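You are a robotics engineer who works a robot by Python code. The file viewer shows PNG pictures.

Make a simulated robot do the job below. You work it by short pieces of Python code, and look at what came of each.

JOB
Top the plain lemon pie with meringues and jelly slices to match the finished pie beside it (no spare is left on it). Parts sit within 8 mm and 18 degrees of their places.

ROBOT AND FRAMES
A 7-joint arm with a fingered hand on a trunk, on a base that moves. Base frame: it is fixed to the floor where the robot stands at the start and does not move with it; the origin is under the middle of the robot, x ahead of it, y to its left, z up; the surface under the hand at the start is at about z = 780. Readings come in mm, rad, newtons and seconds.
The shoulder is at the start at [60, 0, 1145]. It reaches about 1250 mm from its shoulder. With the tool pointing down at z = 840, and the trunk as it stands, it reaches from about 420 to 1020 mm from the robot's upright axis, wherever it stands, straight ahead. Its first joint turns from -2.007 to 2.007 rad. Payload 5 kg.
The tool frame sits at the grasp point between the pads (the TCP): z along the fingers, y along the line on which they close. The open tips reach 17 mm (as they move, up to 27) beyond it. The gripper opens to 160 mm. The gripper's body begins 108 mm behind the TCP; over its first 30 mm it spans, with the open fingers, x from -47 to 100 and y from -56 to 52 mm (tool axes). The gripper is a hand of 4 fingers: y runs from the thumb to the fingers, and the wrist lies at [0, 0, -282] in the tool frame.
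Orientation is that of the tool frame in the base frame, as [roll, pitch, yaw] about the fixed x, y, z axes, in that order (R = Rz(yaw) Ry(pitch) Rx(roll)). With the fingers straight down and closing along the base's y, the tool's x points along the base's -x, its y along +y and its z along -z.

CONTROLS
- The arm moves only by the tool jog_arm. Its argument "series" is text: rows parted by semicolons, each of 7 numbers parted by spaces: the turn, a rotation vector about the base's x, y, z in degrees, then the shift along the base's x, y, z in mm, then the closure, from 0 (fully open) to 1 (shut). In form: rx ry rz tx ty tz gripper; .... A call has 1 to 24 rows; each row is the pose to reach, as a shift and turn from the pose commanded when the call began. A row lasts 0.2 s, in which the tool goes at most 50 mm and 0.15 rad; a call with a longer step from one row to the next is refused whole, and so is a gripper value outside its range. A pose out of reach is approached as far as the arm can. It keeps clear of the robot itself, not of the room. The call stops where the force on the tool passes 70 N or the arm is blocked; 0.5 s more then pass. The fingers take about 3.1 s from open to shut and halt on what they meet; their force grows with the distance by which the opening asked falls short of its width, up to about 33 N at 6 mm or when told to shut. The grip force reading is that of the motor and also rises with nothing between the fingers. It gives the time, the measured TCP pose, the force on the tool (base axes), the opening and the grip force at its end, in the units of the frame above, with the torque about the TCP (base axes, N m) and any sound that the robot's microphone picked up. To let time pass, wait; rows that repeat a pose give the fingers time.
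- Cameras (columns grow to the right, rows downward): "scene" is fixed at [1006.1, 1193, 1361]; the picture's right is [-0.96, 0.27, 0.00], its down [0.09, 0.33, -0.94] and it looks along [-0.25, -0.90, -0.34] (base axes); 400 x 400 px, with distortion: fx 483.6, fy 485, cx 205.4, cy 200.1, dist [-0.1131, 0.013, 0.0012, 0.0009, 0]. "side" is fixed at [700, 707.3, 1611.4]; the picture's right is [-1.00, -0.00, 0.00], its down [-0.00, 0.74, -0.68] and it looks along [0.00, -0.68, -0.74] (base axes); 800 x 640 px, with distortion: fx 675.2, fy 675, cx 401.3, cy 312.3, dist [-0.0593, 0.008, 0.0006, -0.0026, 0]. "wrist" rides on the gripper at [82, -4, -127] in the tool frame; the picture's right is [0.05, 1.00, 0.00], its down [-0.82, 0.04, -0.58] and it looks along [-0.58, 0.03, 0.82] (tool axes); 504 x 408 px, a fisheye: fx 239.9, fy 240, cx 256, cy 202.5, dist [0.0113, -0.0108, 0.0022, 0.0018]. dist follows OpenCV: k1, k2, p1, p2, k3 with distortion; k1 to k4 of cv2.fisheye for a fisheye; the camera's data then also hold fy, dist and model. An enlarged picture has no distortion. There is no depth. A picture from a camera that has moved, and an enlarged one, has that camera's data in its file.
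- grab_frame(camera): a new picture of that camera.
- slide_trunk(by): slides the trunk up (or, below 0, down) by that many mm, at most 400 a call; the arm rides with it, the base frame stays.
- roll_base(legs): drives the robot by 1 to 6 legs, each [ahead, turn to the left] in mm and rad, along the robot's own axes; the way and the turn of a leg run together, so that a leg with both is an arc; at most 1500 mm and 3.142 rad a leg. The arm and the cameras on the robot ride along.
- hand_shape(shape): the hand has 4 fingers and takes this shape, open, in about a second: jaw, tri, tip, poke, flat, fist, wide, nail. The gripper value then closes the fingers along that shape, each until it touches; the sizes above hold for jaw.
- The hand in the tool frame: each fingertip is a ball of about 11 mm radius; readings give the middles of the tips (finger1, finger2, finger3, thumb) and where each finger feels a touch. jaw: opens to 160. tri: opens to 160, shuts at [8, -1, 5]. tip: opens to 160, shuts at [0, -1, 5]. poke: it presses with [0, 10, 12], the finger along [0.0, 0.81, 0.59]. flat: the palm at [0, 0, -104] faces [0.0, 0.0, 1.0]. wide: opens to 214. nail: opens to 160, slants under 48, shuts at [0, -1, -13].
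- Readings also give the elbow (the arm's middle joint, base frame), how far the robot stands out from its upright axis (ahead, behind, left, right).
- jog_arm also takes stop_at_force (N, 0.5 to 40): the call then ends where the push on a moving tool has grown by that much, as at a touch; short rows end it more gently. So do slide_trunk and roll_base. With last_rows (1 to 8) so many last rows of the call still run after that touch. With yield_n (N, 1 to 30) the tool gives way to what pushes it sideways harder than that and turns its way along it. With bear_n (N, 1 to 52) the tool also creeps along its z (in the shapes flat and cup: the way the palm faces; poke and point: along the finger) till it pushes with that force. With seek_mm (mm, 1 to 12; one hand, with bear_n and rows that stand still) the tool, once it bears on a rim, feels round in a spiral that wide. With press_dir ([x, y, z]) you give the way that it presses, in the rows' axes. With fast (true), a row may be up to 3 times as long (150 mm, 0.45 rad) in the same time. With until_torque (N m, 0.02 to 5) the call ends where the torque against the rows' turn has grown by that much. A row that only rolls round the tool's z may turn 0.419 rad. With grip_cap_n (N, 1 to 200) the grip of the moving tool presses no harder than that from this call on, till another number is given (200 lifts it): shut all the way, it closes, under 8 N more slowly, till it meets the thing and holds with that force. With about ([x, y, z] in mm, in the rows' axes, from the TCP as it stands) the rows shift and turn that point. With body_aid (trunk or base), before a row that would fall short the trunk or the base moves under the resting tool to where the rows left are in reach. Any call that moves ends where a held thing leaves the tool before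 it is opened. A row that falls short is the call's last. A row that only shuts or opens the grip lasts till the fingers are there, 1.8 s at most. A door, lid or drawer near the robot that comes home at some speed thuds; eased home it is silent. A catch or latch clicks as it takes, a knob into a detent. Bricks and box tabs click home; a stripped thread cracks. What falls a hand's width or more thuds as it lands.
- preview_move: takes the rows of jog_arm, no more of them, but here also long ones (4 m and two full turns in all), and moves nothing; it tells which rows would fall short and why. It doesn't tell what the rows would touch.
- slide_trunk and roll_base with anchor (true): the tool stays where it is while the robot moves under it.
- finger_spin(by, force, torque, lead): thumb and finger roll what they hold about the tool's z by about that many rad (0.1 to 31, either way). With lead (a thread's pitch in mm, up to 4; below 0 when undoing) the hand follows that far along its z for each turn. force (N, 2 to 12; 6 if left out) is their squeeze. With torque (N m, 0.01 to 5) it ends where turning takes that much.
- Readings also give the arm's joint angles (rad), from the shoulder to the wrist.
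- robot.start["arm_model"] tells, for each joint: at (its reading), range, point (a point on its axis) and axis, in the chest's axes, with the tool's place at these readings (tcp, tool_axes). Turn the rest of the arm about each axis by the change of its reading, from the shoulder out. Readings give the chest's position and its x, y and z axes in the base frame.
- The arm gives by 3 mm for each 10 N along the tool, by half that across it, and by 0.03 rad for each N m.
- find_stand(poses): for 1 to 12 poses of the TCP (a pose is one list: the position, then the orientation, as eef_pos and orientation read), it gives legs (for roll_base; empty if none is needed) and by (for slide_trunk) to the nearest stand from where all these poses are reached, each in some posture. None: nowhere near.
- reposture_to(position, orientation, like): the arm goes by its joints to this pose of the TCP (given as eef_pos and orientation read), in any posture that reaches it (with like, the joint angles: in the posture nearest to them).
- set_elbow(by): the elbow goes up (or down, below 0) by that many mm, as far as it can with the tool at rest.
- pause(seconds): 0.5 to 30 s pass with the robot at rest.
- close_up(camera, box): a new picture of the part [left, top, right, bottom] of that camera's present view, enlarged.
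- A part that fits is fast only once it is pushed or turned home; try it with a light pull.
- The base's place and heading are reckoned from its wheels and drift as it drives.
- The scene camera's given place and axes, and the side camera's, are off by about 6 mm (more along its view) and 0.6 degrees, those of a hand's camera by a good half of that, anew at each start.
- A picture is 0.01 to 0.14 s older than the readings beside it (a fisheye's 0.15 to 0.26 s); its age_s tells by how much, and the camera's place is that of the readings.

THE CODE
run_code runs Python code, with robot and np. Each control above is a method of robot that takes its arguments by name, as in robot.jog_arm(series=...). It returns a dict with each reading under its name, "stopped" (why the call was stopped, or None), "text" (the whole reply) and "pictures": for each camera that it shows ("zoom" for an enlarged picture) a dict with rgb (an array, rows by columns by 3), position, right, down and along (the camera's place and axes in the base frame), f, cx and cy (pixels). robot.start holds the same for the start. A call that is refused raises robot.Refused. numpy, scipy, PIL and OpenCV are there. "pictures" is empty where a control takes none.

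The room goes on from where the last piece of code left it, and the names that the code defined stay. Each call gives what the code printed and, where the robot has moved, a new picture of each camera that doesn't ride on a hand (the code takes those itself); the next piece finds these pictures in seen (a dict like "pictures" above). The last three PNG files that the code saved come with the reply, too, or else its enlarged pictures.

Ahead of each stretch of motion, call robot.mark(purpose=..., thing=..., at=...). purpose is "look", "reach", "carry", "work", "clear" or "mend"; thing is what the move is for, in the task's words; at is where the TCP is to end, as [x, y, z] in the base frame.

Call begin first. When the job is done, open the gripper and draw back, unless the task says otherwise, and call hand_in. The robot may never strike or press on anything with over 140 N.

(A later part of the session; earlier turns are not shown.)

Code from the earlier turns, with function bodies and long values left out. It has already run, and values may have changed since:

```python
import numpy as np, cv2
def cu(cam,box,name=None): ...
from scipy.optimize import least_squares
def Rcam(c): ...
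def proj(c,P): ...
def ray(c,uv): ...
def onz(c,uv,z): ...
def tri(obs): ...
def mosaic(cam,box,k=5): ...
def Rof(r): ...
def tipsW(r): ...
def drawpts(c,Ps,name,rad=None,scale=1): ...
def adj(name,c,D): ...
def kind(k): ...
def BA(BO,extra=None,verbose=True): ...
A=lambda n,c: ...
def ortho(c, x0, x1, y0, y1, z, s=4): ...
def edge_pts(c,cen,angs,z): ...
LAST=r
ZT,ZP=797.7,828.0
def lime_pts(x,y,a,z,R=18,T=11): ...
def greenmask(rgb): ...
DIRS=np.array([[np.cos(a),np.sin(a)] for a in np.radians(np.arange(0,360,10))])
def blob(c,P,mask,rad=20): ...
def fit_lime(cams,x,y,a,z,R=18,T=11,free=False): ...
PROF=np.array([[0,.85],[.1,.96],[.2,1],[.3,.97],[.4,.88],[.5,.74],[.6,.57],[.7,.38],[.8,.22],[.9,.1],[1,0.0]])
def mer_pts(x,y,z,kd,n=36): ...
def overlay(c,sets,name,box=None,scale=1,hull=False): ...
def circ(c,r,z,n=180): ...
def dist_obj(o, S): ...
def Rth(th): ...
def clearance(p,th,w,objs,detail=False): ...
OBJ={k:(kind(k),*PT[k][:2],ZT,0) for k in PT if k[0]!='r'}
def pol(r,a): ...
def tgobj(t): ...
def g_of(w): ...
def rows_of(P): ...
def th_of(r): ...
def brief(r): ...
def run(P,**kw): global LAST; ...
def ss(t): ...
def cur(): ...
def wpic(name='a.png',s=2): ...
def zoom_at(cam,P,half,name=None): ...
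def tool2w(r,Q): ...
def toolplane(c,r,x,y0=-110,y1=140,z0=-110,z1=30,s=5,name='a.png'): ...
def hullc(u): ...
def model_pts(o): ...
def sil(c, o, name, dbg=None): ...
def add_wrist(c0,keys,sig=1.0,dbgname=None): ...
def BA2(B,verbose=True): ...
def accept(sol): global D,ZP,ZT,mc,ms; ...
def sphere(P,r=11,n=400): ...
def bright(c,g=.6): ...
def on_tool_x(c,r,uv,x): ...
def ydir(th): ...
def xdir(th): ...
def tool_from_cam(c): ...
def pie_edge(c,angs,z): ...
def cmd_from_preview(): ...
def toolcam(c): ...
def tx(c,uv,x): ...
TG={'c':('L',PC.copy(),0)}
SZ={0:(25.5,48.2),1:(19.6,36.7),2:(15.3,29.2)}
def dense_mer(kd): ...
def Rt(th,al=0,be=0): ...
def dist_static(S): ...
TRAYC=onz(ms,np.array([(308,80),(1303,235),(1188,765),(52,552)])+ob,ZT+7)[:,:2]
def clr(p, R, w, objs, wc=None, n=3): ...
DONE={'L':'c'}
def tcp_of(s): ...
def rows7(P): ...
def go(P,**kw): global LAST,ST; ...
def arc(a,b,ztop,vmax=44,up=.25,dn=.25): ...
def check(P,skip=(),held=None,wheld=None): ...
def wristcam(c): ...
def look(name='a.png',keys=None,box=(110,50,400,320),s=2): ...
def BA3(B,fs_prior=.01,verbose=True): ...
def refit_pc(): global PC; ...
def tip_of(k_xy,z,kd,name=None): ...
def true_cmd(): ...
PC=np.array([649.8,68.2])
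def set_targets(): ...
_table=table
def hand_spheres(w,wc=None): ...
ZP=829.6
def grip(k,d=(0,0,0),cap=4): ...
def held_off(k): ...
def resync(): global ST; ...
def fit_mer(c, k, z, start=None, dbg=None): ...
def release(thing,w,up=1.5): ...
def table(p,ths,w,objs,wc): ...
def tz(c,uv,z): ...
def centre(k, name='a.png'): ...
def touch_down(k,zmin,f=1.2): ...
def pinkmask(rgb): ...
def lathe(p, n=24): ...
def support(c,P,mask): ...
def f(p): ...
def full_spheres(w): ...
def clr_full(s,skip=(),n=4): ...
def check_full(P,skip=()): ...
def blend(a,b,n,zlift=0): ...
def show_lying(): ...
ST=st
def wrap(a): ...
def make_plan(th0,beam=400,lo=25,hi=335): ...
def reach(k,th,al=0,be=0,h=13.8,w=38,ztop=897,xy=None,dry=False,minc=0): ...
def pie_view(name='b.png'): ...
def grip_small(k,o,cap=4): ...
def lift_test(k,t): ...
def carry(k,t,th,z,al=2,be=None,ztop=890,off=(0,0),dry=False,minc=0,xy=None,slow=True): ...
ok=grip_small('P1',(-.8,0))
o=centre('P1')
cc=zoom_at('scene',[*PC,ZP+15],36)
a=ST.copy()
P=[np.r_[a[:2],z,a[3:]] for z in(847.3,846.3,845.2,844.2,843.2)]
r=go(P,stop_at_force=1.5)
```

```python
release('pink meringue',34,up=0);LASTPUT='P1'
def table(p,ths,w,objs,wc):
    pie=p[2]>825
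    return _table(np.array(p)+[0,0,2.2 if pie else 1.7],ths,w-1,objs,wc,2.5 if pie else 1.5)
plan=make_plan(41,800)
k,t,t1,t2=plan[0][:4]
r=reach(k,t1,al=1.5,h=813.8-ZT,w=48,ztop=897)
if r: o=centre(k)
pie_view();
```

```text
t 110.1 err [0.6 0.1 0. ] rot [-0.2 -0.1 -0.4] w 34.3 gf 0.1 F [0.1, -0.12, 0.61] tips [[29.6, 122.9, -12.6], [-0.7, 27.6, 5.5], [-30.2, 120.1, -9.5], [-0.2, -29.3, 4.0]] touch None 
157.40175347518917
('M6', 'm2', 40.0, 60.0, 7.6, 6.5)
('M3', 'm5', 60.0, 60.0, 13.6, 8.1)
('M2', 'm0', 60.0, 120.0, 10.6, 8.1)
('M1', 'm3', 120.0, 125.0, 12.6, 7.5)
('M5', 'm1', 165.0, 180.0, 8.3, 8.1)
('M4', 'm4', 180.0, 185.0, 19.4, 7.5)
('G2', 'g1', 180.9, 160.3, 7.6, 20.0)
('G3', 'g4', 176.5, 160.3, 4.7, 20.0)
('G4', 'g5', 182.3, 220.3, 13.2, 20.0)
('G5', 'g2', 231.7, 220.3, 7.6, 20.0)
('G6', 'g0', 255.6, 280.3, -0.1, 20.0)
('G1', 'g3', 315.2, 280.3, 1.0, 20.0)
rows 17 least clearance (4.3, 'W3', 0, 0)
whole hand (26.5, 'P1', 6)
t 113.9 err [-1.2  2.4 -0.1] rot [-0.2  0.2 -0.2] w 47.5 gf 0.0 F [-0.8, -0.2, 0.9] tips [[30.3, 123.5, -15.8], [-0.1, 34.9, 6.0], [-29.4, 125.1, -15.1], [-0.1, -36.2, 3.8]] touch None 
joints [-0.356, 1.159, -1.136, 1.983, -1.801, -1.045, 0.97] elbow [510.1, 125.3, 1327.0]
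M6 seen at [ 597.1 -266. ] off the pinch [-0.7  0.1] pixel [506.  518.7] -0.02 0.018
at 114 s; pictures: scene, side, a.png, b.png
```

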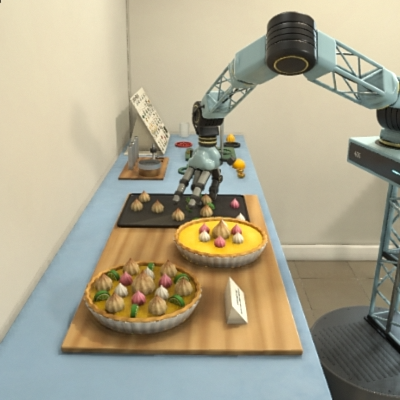

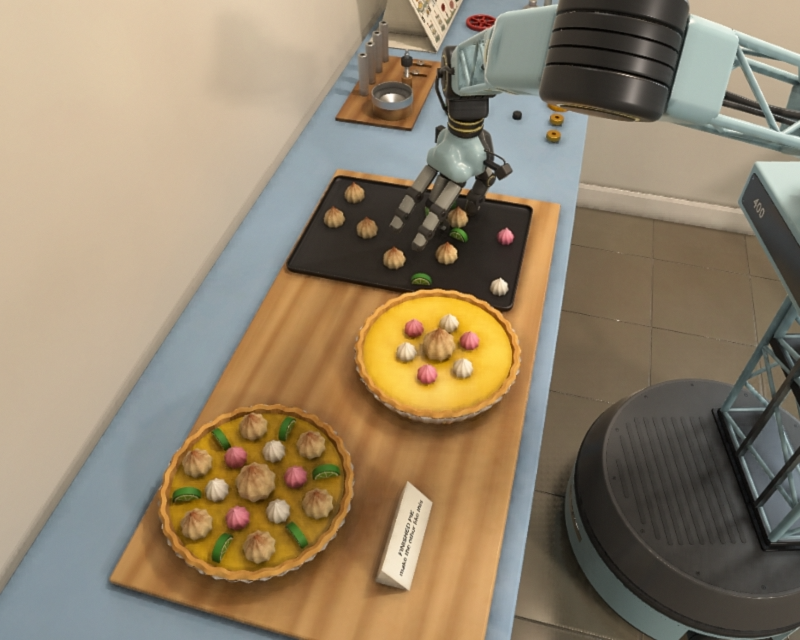

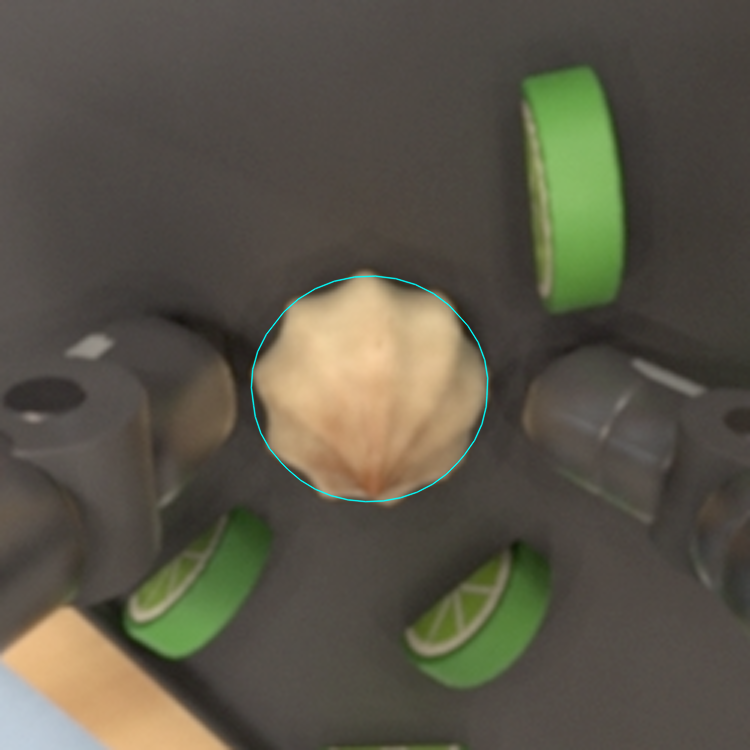

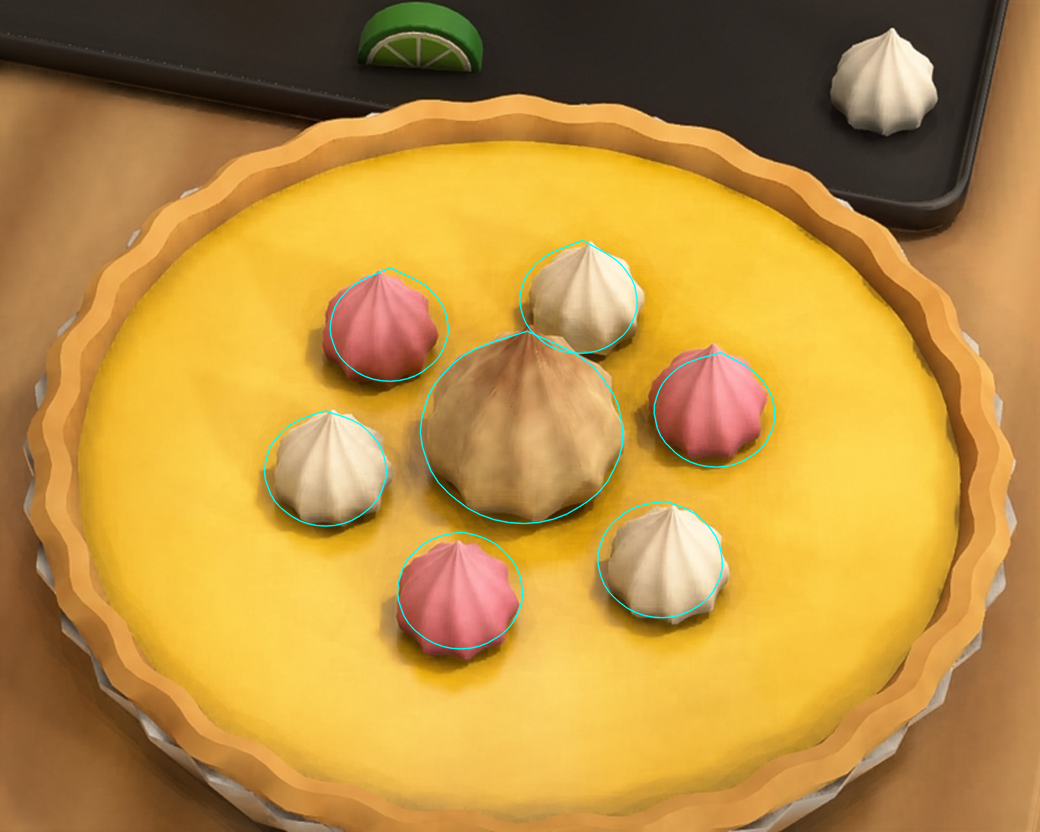

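```python
OBJ['P1']=(2,*(TG['s5'][1]+[2.3,.5]),ZP,0)
def centre(k,name='a.png'):
    c=A('wrist',wristcam(cu('wrist',(110,50,400,320))));xy,a,b=fit_mer(c,k,ZT)
    overlay(bright(c,.7),[mer_pts(*xy,ZT,OBJ[k][0])],name,[130,130,380,380],3,True)
    cen=hullc(proj(c,mer_pts(*xy,ZT,OBJ[k][0])))[0]*2+.5;o=np.array([(515.5-cen[1])/3.8,(cen[0]-511)/4.3])
    print(k,'seen at',xy.round(1),'off the pinch',o.round(1),'pixel',cen.round(1),round(a,2),round(b,3));return o
def grip_m(k,o,cap=4):
    q=ST.copy();q[:2]+=o[0]*xdir(ST[3])+o[1]*ydir(ST[3]);q0=q.copy();q0[6]-=3;q[6]=25
    r=go([q0,q,q,q],grip_cap_n=cap)
    t=r.get('touch');ok=t is not None and t[1] is not None and t[3] is not None and 30<r['width']<39 and r['grasp_force']>cap*.6
    print('held' if ok else 'NOT HELD');return ok
_arc=arc
def carry_m(k,t,th,o,ztop=893,dz=32.9):
    global arc
    def arc(a,b,z):
        a0=a+[0,0,.8,0,0,0,0];a1=a+[0,0,2.2,0,0,0,0];return np.r_[[a0,a1],_arc(a1,b,z)]
    try: return carry(k,t,th,ST[2]+dz,al=2,off=(o[0],o[1]+.3),ztop=ztop)
    finally: arc=_arc
ok=grip_m('M6',(-.8,-1.2));o=centre('M6')
if ok and abs(o[0])<2.2: carry_m('M6','m2',62,o,ztop=900)
look('b.png');
```

```text
t 115.8 err [-0.   1.  -0.6] rot [-0.2  0.2 -0.2] w 32.5 gf 3.8 F [-0.05, 0.01, 0.11] tips [[30.2, 107.4, -1.5], [0.0, 27.9, 6.2], [-29.4, 106.9, -1.7], [-0.3, -30.0, 3.5]] touch [None, [0.8, 18.7, 8.2], None, [-1.2, -19.1, 7.5]] 
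held
M6 seen at [ 597.5 -265.9] off the pinch [0.4 0.6] pixel [513.6 514.1] -0.02 0.028
rows 20 least clearance (7.3, 'G5', 0, 0)
held part clears by 28.2
STOPPED at [ 597.88337273 -267.46302609  835.97433395]
t 117.3 err [ 0.4 -0.2 -0. ] rot [ -0.6   0.5 -22.2] w 24.0 gf 4.2 F [0.0, 0.2, -0.4] tips [[30.1, 114.6, -6.9], [-0.5, 19.2, 5.1], [-30.0, 118.1, -9.3], [-0.6, -22.7, 2.8]] touch None stopped in row 6: the held thing left the tool; the commanded pose is now the measured one
   > stopped in row 6: the held thing left the tool; the commanded pose is now the measured one
ST [ 596.9 -266.9  835.    39.8    1.2    0.    25. ]
at 117 s; pictures: scene, side, a.png, b.png
```

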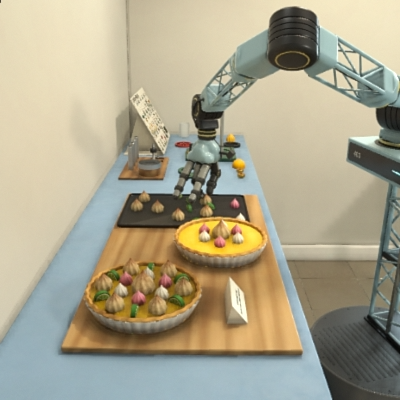

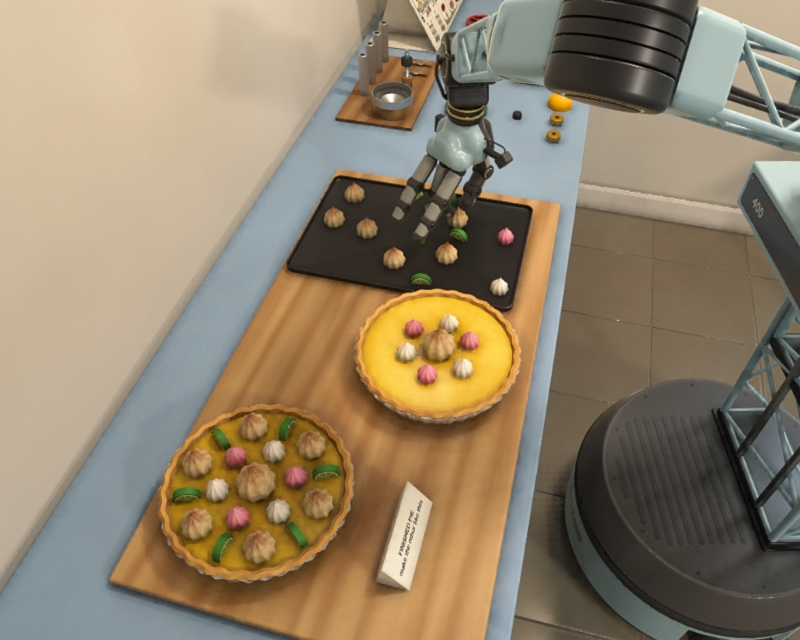

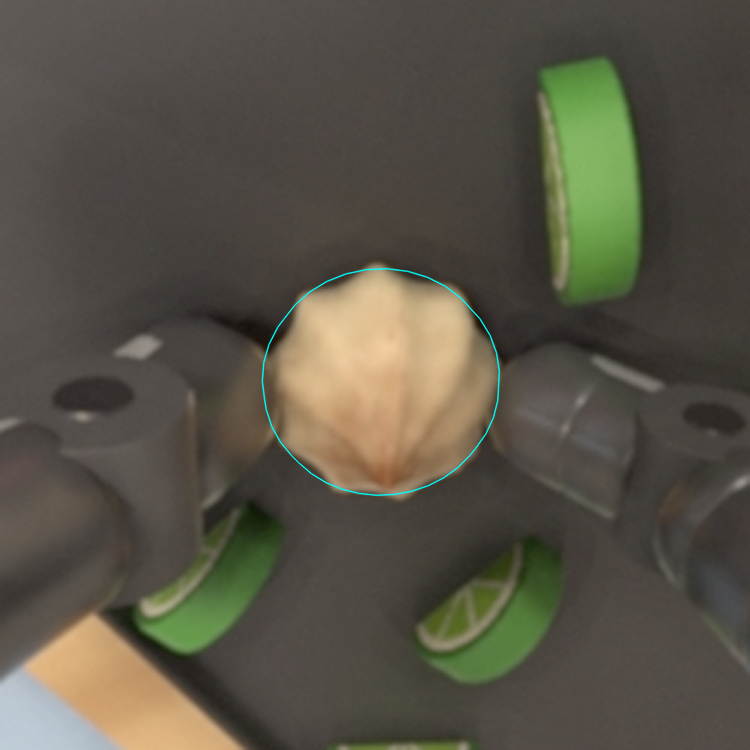

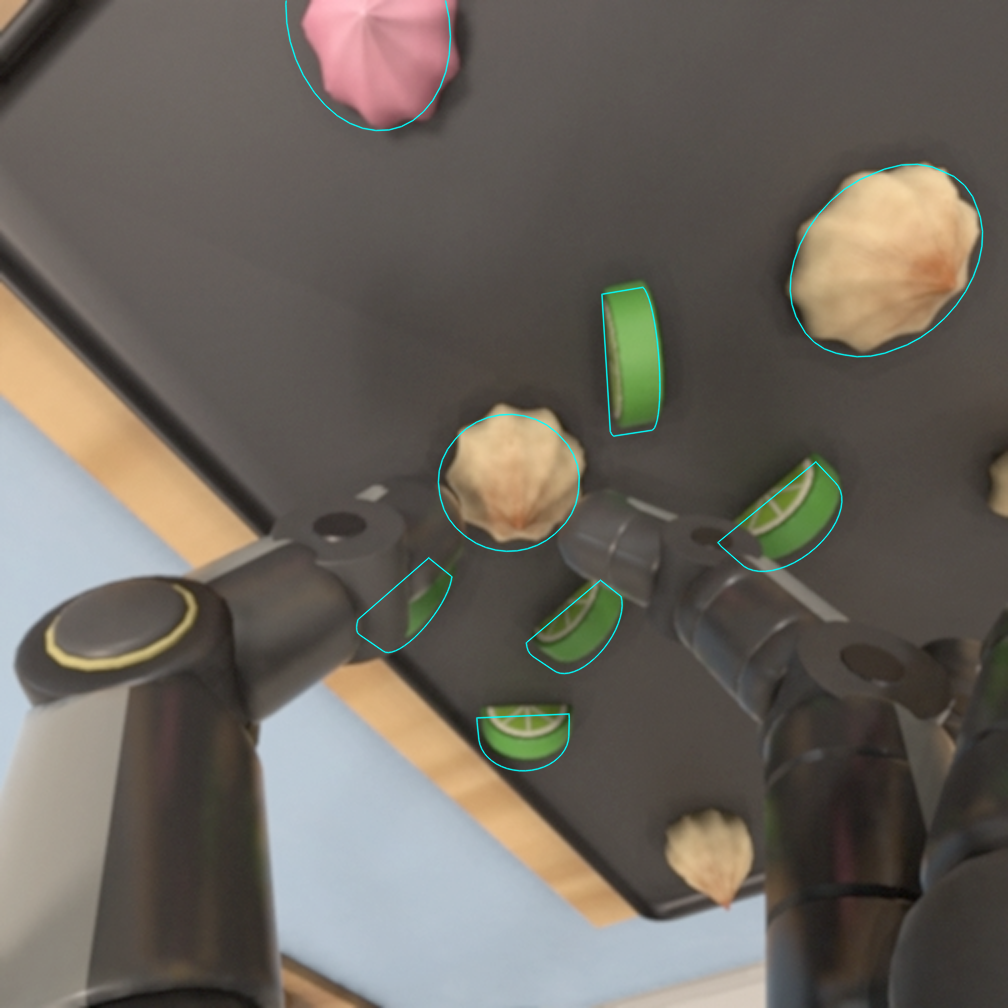

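```python
c=A('wrist',wristcam(cu('wrist',(110,50,400,320))));xy=fit_mer(c,'M6',ZT)[0];print(xy,xy-OBJ['M6'][1:3])
xy=xy-1.5*xdir(40);OBJ['M6']=(1,*xy,ZT,0)
for th in(35,38,40,42,45): print(th,clr([*xy,ZT+14],Rt(th,0),47,{k:o for k,o in OBJ.items() if k!='M6'}))
a=ST.copy();b=np.r_[xy,812.0,40,0,0,47]
q1=a.copy();q1[6]=36;q1[:2]=(a[:2]+b[:2])/2;q2=b.copy();q2[2]=a[2]-1
P=[q1,q2]+[np.r_[b[:2],z,b[3:]] for z in(827,819,814.5,812.6,812.0)]
check(np.array(P),['M6'])
robot.mark(purpose='mend',thing='toasted meringue',at=list(tcp_of(b)[0].round(1)))
go(P);o=centre('M6')
```

```text
[ 597.26772547 -263.77057789] [-0.5710944   3.23470643]
35 [(8.4, 'G5', 0), (12.6, 'M4', 18), (15.7, 'G4', 3)]
38 [(6.8, 'G5', 0), (14.5, 'M5', 12), (15.7, 'M4', 18)]
40 [(5.7, 'G5', 0), (11.3, 'M5', 12), (17.2, 'G4', 3)]
42 [(4.6, 'G5', 0), (8.3, 'M5', 12), (16.4, 'G4', 16)]
45 [(3.0, 'G5', 0), (3.9, 'M5', 12), (15.0, 'G4', 16)]
rows 7 least clearance (5.6, 'G5', 0, 6)
t 118.9 err [1.7 0.9 0.1] rot [ 0.  -0.3 -0.1] w 46.5 gf 0.1 F [0.9, 0.2, 0.2] tips [[29.4, 121.7, -13.4], [0.2, 35.2, 6.0], [-29.8, 125.6, -14.7], [0.2, -36.3, 4.0]] touch None 
M6 seen at [ 596.7 -264.3] off the pinch [-0.2 -1.4] pixel [504.9 516.1] -0.03 0.019
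at 119 s; pictures: scene, side, a.png
```

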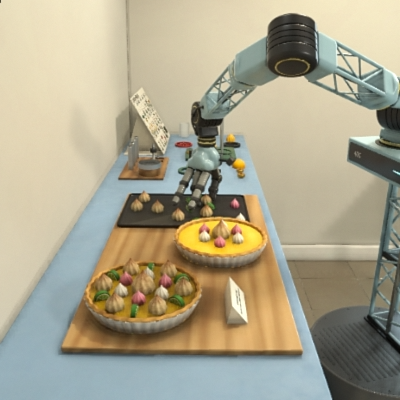

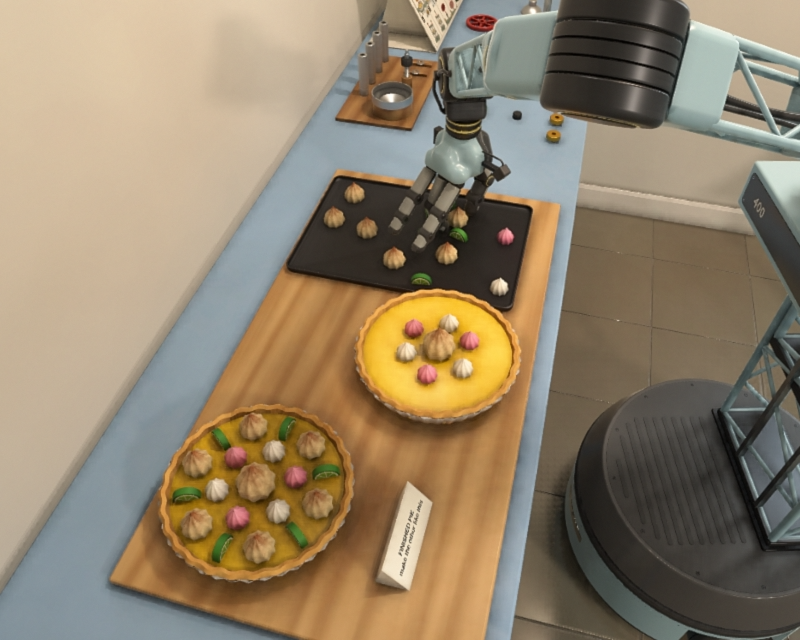

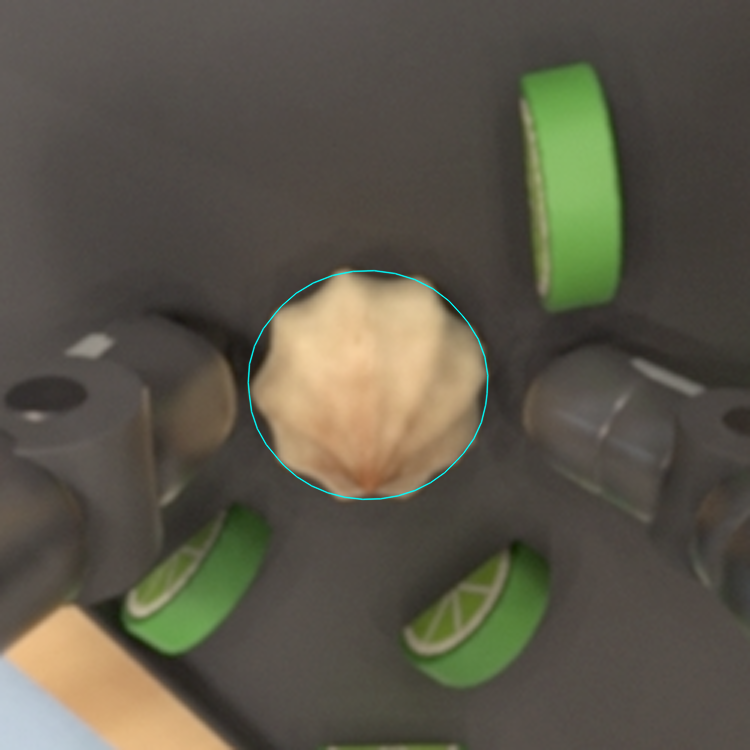

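```python
def grip_m(k,o,cap=4):
    a=ST.copy();a[:2]+=o[0]*xdir(ST[3])+o[1]*ydir(ST[3])
    t=LAST.get('touch');on=t is not None and t[3] is not None and t[3][2]>15
    if not on:
        r=go([np.r_[a[:2],a[2]-d,a[3:]] for d in(.2,1.0,1.8,2.6,3.4)],stop_at_force=1.5)
        if r['stopped']: ST[:2]=a[:2];ST[:3]+=true_cmd()
        a=ST.copy()
    q=a.copy();q[6]=25;q[2]+=max(0,LAST['ft_force'][2]-1)*.3
    r=go([q,q,q],grip_cap_n=cap);print(ST[:3].round(1))
    t=r.get('touch');ok=t is not None and t[1] is not None and t[3] is not None and 30<r['width']<39 and r['grasp_force']>cap*.6
    print('held' if ok else 'NOT HELD');return ok
ok=grip_m('M6',(-.5,-1.4));o=centre('M6')
if ok: cen=lift_test('M6','m2')
look('b.png');
```

```text
STOPPED at [ 598.82956538 -266.84501562  811.79671207]
t 120.0 err [-0.  0.  0.] rot [-0.1 -0.3 -0.1] w 46.4 gf 0.0 F [-0.8, 0.5, 1.4] tips [[29.4, 121.7, -13.4], [0.2, 35.2, 6.0], [-29.8, 125.6, -14.7], [0.2, -36.3, 4.0]] touch [None, None, None, [3.0, -40.8, 18.9]] stopped in row 3: the force on the tool changed by as much as was asked; the commanded pose now lies on the row's line, as far along as the tool got
   > stopped in row 3: the force on the tool changed by as much as was asked; the commanded pose now lies on the row's line, as far along as the tool got
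t 121.1 err [ 1.5 -0.2  0.1] rot [-0.1 -0.3 -0.1] w 32.7 gf 4.0 F [-0.36, -0.29, 1.68] tips [[29.8, 114.9, -6.6], [-0.6, 26.6, 6.1], [-29.5, 118.9, -9.4], [0.0, -29.7, 3.8]] touch [None, [0.1, 17.8, 6.0], None, [1.2, -20.8, 8.1]] 
[ 597.4 -266.6  811.9]
held
M6 seen at [ 596.5 -265.2] off the pinch [ 0.3 -0.2] pixel [510.2 514.4] -0.01 0.021
t 122.7 err [ 1.   0.2 -1.4] rot [-0.1 -0.4 -0.1] w 32.6 gf 4.3 F [0.0, -0.3, -0.4] tips [[29.5, 113.2, -4.3], [-0.6, 26.6, 6.1], [-30.4, 106.3, -1.0], [0.0, -29.7, 3.8]] touch [None, [0.4, 18.7, 6.2], None, [0.0, -19.3, 5.4]] 
pixel after lift [511.2 514.4]
at 123 s; pictures: scene, side, a.png, b.png
```

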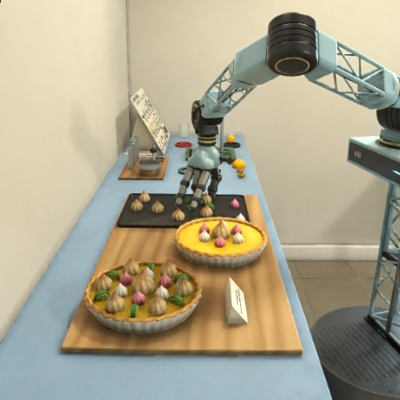

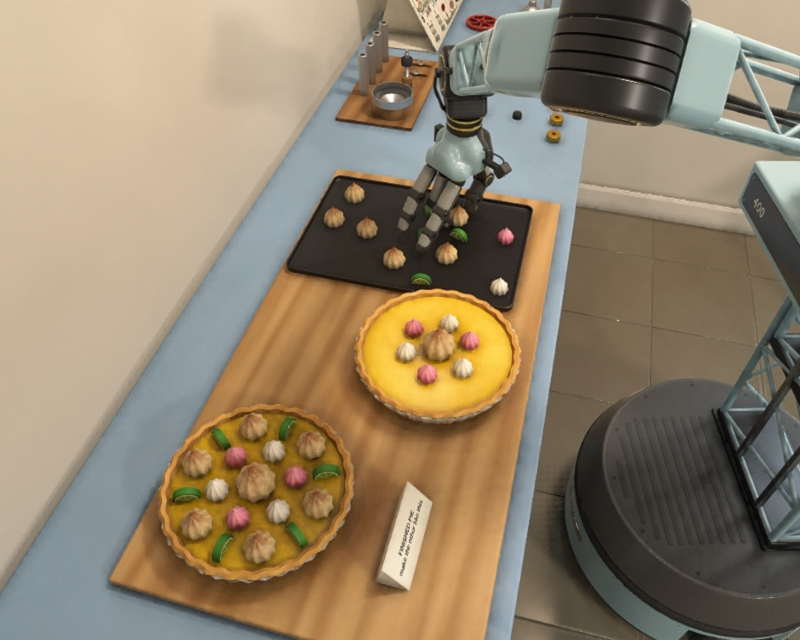

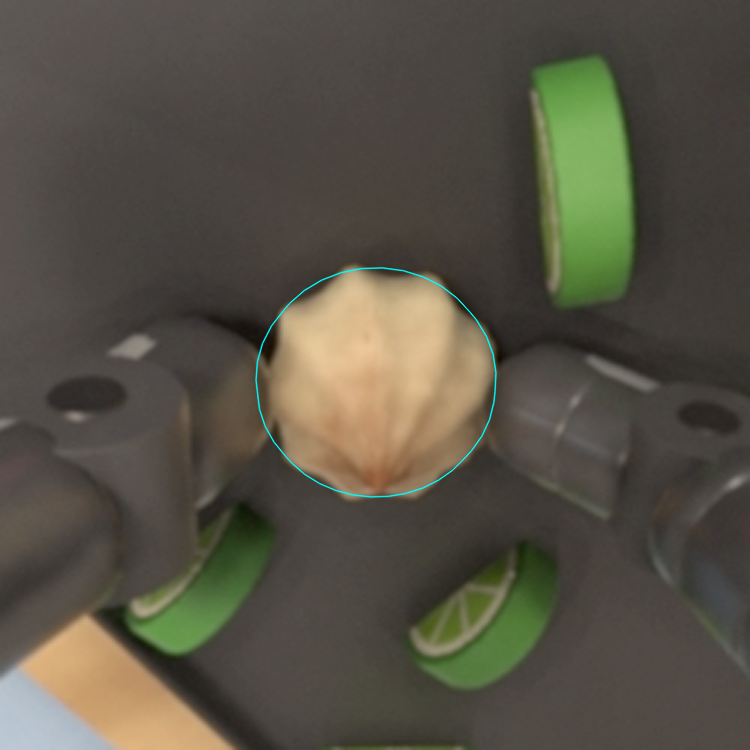

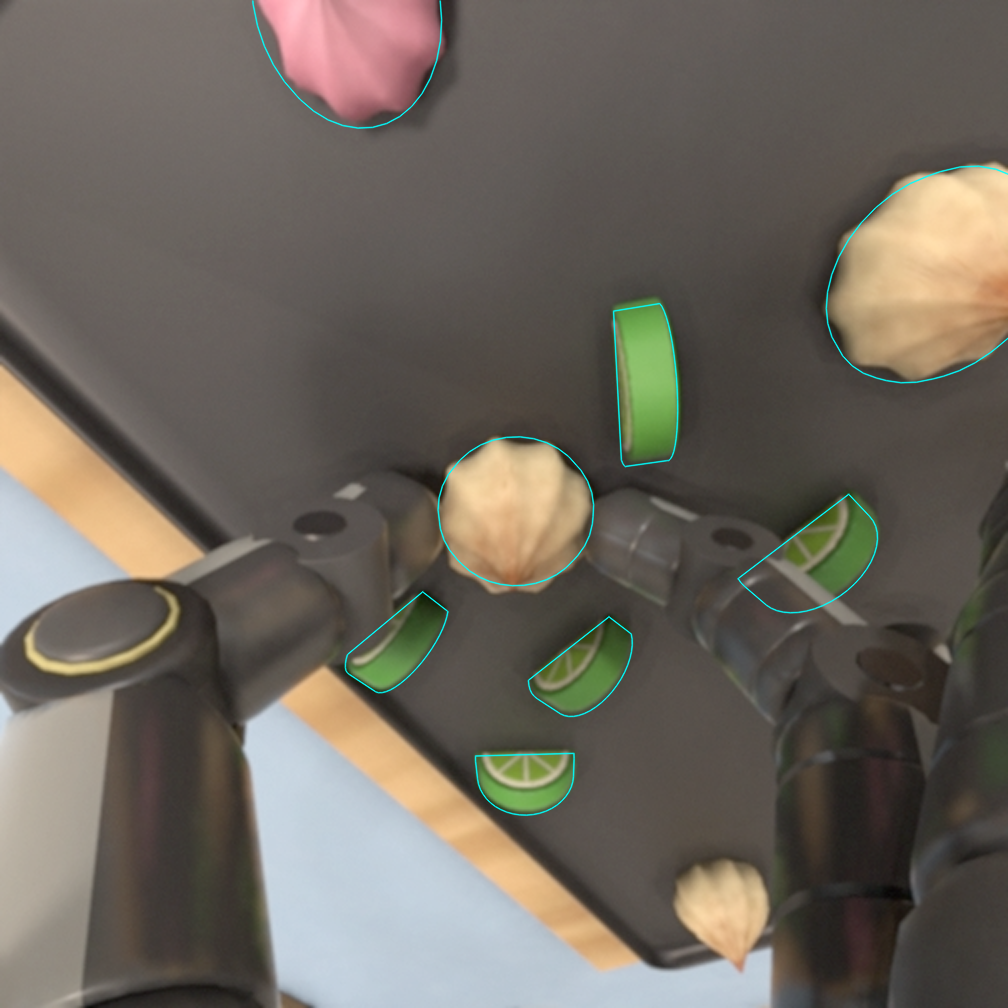

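```python
r=carry('M6','m2',64,844.9,al=1,off=(.3,0),ztop=897)
look('b.png');
```

```text
rows 18 least clearance (4.2, 'static', 15, 17)
held part clears by 25.2
STOPPED at [ 590.38865264 -157.03794238  893.68540706]
t 124.7 err [ 0.3 -0.1 -0. ] rot [ -0.5  -0.1 -16.5] w 24.3 gf 4.2 F [0.6, -1.1, 0.3] tips [[29.8, 120.4, -10.8], [-1.1, 18.8, 4.9], [-29.5, 118.8, -10.2], [-0.4, -23.5, 4.0]] touch None stopped in row 9: the held thing left the tool; the commanded pose is now the measured one
   > heard: thud
   > stopped in row 9: the held thing left the tool; the commanded pose is now the measured one
ST [ 5.884e+02 -1.549e+02  8.936e+02  4.750e+01  7.000e-01 -4.000e-01
  2.500e+01]
at 125 s; pictures: scene, side, b.png
```

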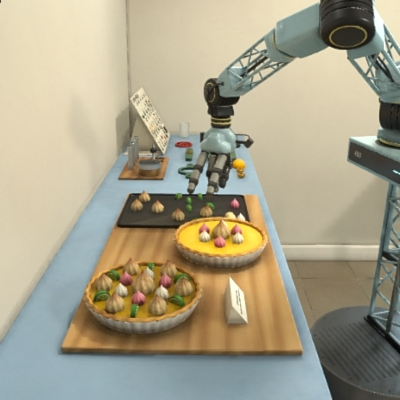

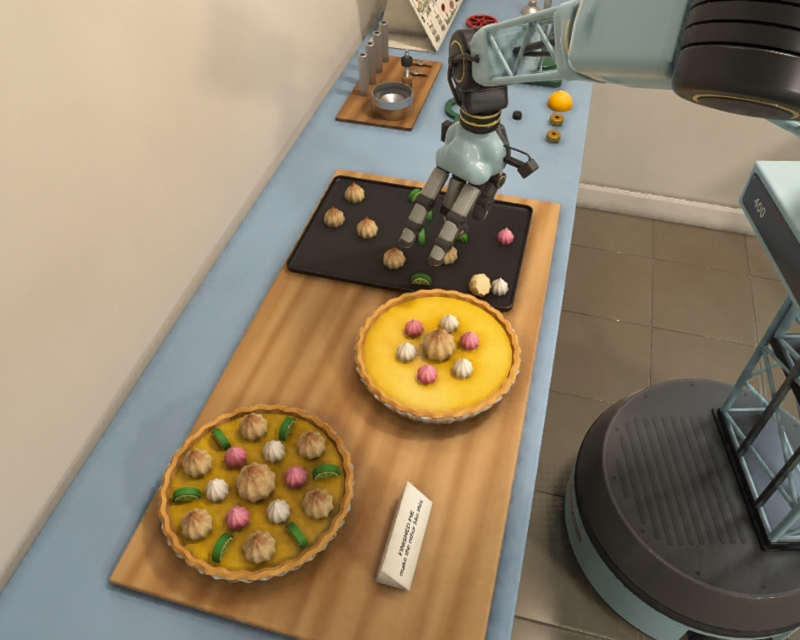

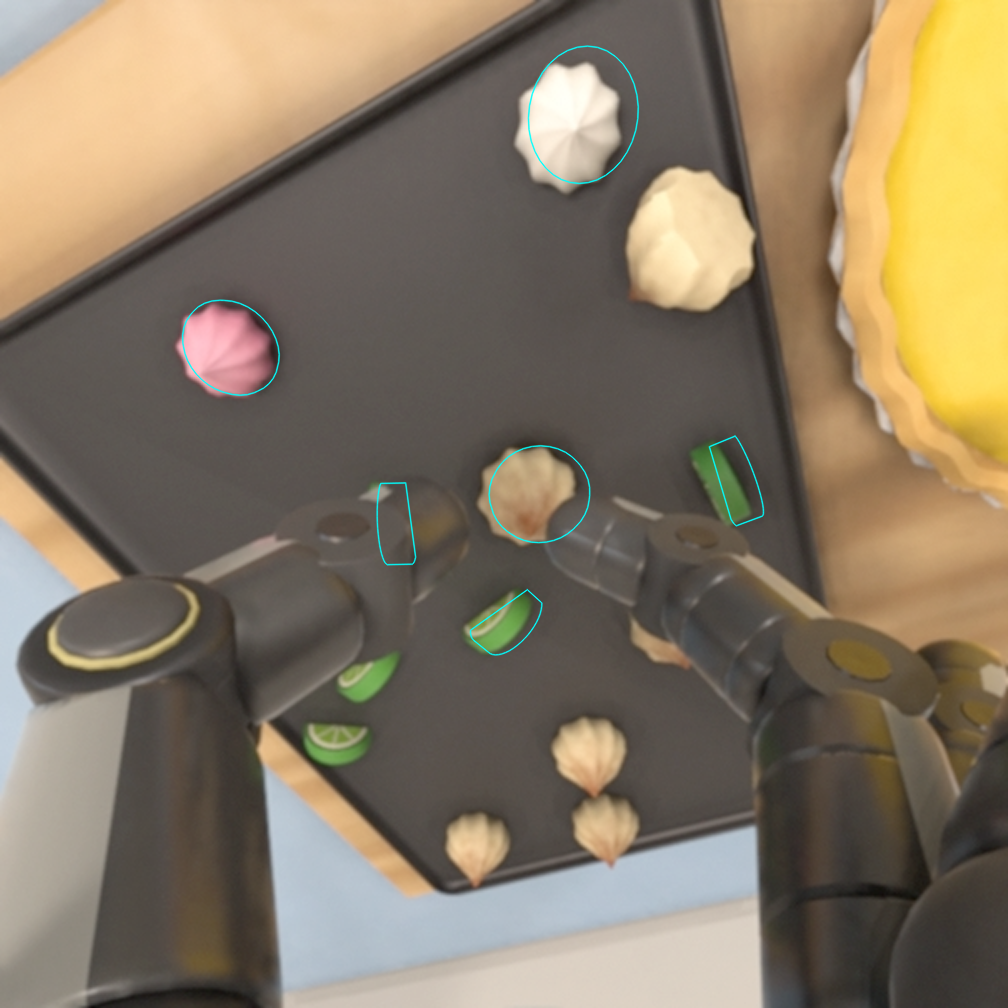

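```python
Pg=np.array([570,-92,815.])
cs=zoom_at('side',Pg,53);cc=zoom_at('scene',Pg,33);cw=wristcam(cu('wrist',(215,20,400,205)))
sets=[model_pts(OBJ[k]) for k in('W4','G6','M5')]
overlay(A('side',cs),sets,'a.png',None,1.5,True);overlay(A('scene',cc),sets,'b.png',None,2.5,True);overlay(A('wrist',cw),sets,'c.png',None,2,True)
print(ST,LAST['eef_pos'],tool_from_cam(cw)[0],tcp_of(ST)[0])
```

```text
[ 5.88370883e+02 -1.54913971e+02  8.93578997e+02  4.74572247e+01
  6.64193850e-01 -4.01097407e-01  2.50000000e+01] [591.2, -156.1, 898.9] [ 590.43422848 -154.30628663  899.19734848] [ 589.18223075 -153.97602851  898.79358994]
at 125 s; pictures: a.png, b.png, c.png
```

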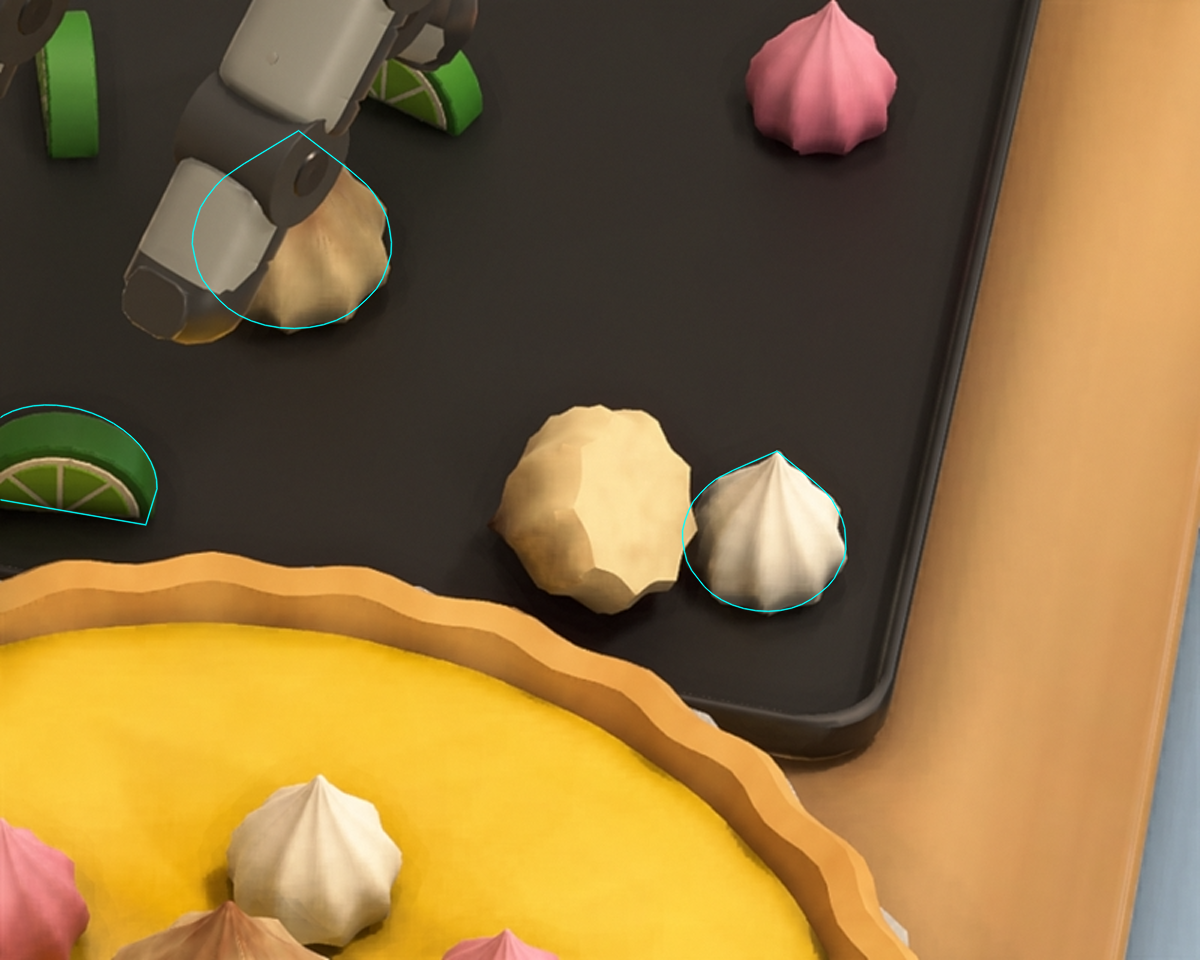

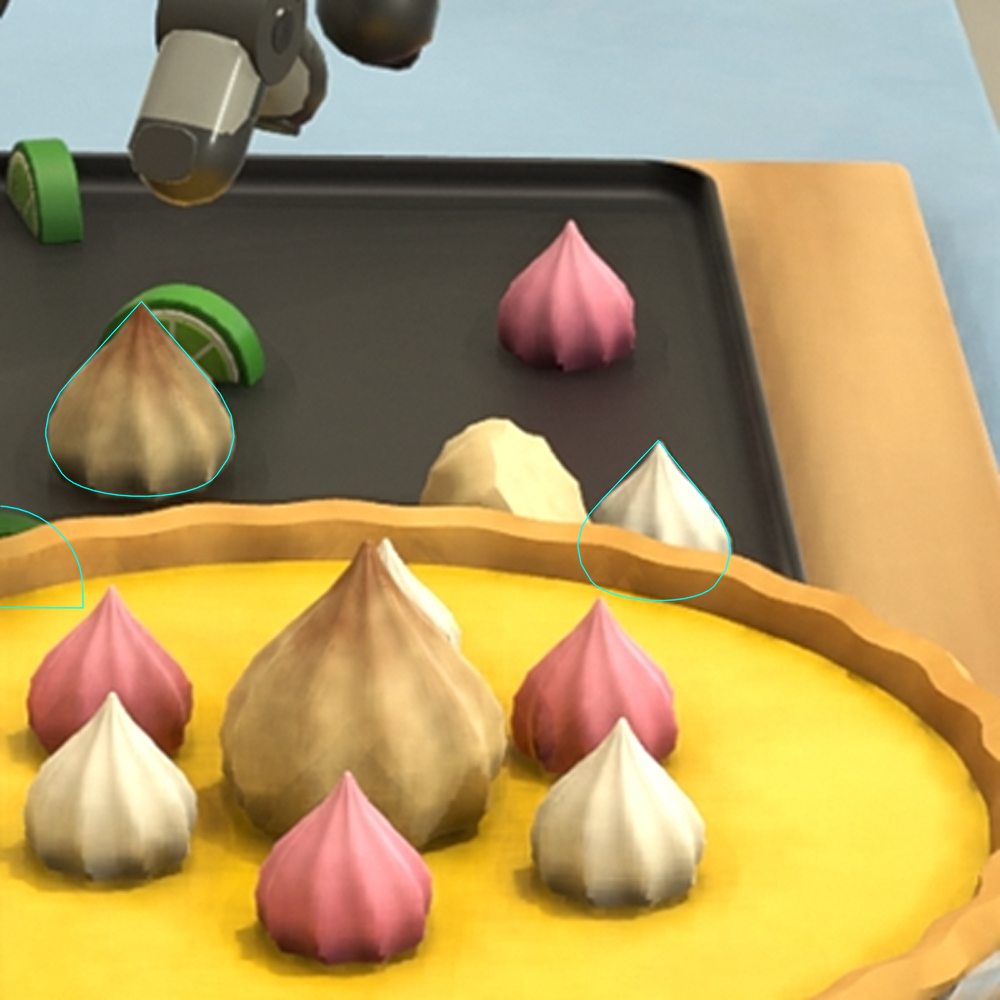

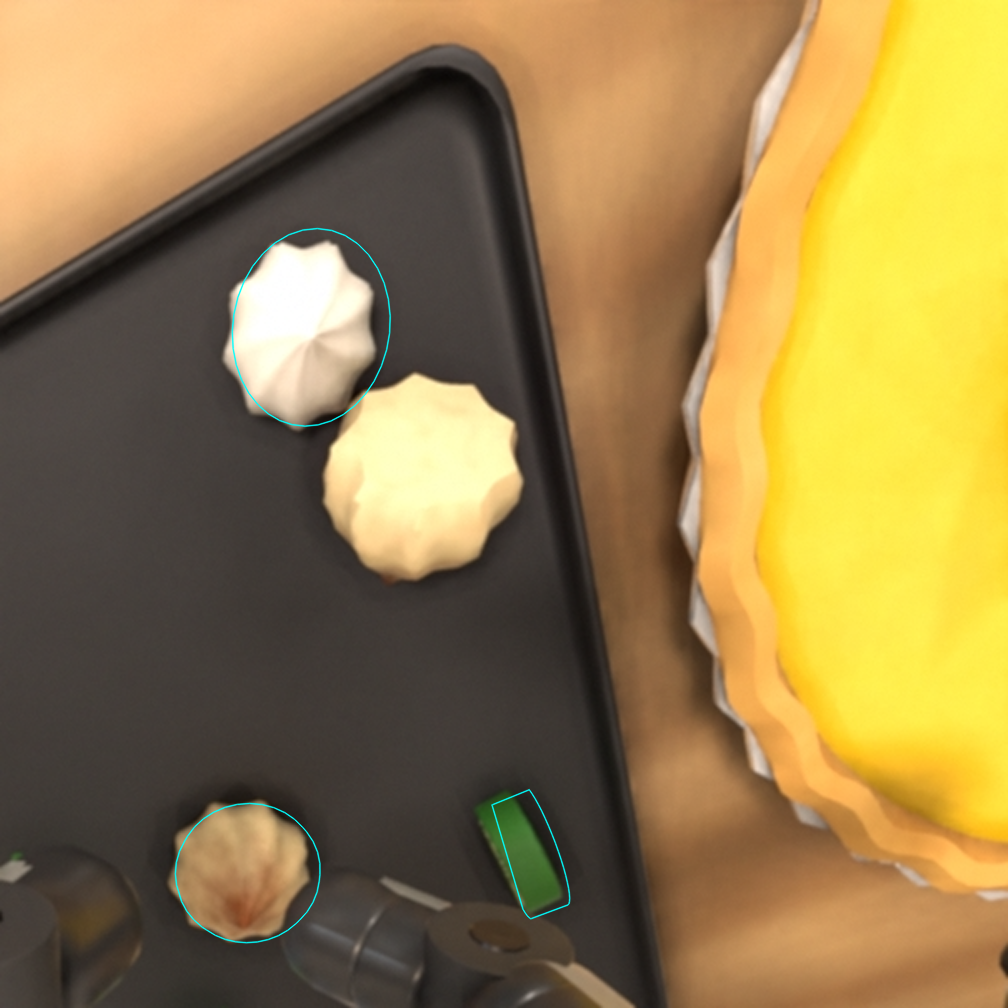

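```python
cs2=zoom_at('side',Pg,53);print('change',np.abs(cv2.GaussianBlur(cs2['rgb'],(0,0),2).astype(int)-cv2.GaussianBlur(cs['rgb'],(0,0),2)).max())
cs=cs2;cw=wristcam(cu('wrist',(215,20,400,205)))
def lathe(p,n=24,kd=1):
    az,ti=np.radians(p[3:5]);ax=np.array([np.sin(ti)*np.cos(az),np.sin(ti)*np.sin(az),np.cos(ti)]);e1_=np.array([-np.sin(az),np.cos(az),0]);e2_=np.cross(ax,e1_)
    R,H=SZ[kd];a=np.linspace(0,2*np.pi,n,endpoint=False)
    return np.concatenate([p[:3]+ax*(h-.25)*H+R*r*(np.cos(a)[:,None]*e1_+np.sin(a)[:,None]*e2_) for h,r in PROF])
def tanmask(rgb,excl):
    f=rgb.astype(int);m=((f[...,0]>85)&(f[...,0]-f[...,2]>28)).astype(np.uint8);cv2.fillConvexPoly(m,excl.astype(np.int32),0);return m
side=A('side',cs);wr=A('wrist',cw)
def roi_support(c,cen,rad,excl):
    m=tanmask(c['rgb'],excl);mm=np.zeros_like(m);cv2.circle(mm,cen,rad,1,-1);m=cv2.morphologyEx(m*mm,cv2.MORPH_OPEN,np.ones((3,3),np.uint8))
    n,lab,st,ce=cv2.connectedComponentsWithStats(m);yy,xx=np.nonzero(lab==1+st[1:,4].argmax());return (np.c_[xx,yy]@DIRS.T).max(0)
s1=roi_support(side,(398,338),76,np.array([(466,300),(600,300),(600,420),(466,420)]))
s2=roi_support(wr,(211,239),58,np.array([(100,100),(200,100),(183,195),(160,215),(100,215)]))
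xyW=fit_mer(wr,'W4',ZT)[0];xyM=fit_mer(wr,'M5',ZT)[0];dW=(xyW-OBJ['W4'][1:3]+xyM-OBJ['M5'][1:3])/2;print('wrist view offset',dW)
wr2=dict(wr);wr2['position']=wr['position']-np.r_[dW,0]
def f(p):
    L=lathe(p)
    return np.r_[((proj(side,L)@DIRS.T).max(0)-s1)/3.4-p[5],((proj(wr2,L)@DIRS.T).max(0)-s2)/2.6-p[5],(L[:,2].min()-ZT)*2,(proj(side,L[-1])[0]-np.array((492,524))/1.5)/1.5,(proj(wr2,L[-1])[0]-np.array((388,584))/2)/2]
s=least_squares(f,[570,-92,816,-20,128,0],loss='soft_l1',f_scale=.5);print(s.x.round(1),s.cost);LY=s.x.copy()
L=lathe(LY,40);overlay(side,[L[:40],L[-1:],L[80:120]],'a.png',[280,230,580,450],4);overlay(wr2,[L[:40],L[-1:],L[80:120]],'b.png',[100,100,330,330],4)
print('from pie',np.hypot(*(LY[:2]-PC)),np.degrees(np.arctan2(*(LY[:2]-PC)[::-1])),'TRAY',TRAYC.round(1))
```

```text
change 2
wrist view offset [-1.51253454 -1.71687786]
[ 5.723e+02 -8.410e+01  8.168e+02 -4.120e+01  1.307e+02  1.000e-01] 14.120558764789214
from pie 170.8485706417387 -116.96452342560463 TRAY [[ 833.1 -409.3]
 [ 448.7 -305.7]
 [ 524.3  -32.3]
 [ 905.5 -136.7]]
at 125 s; pictures: a.png, b.png
```

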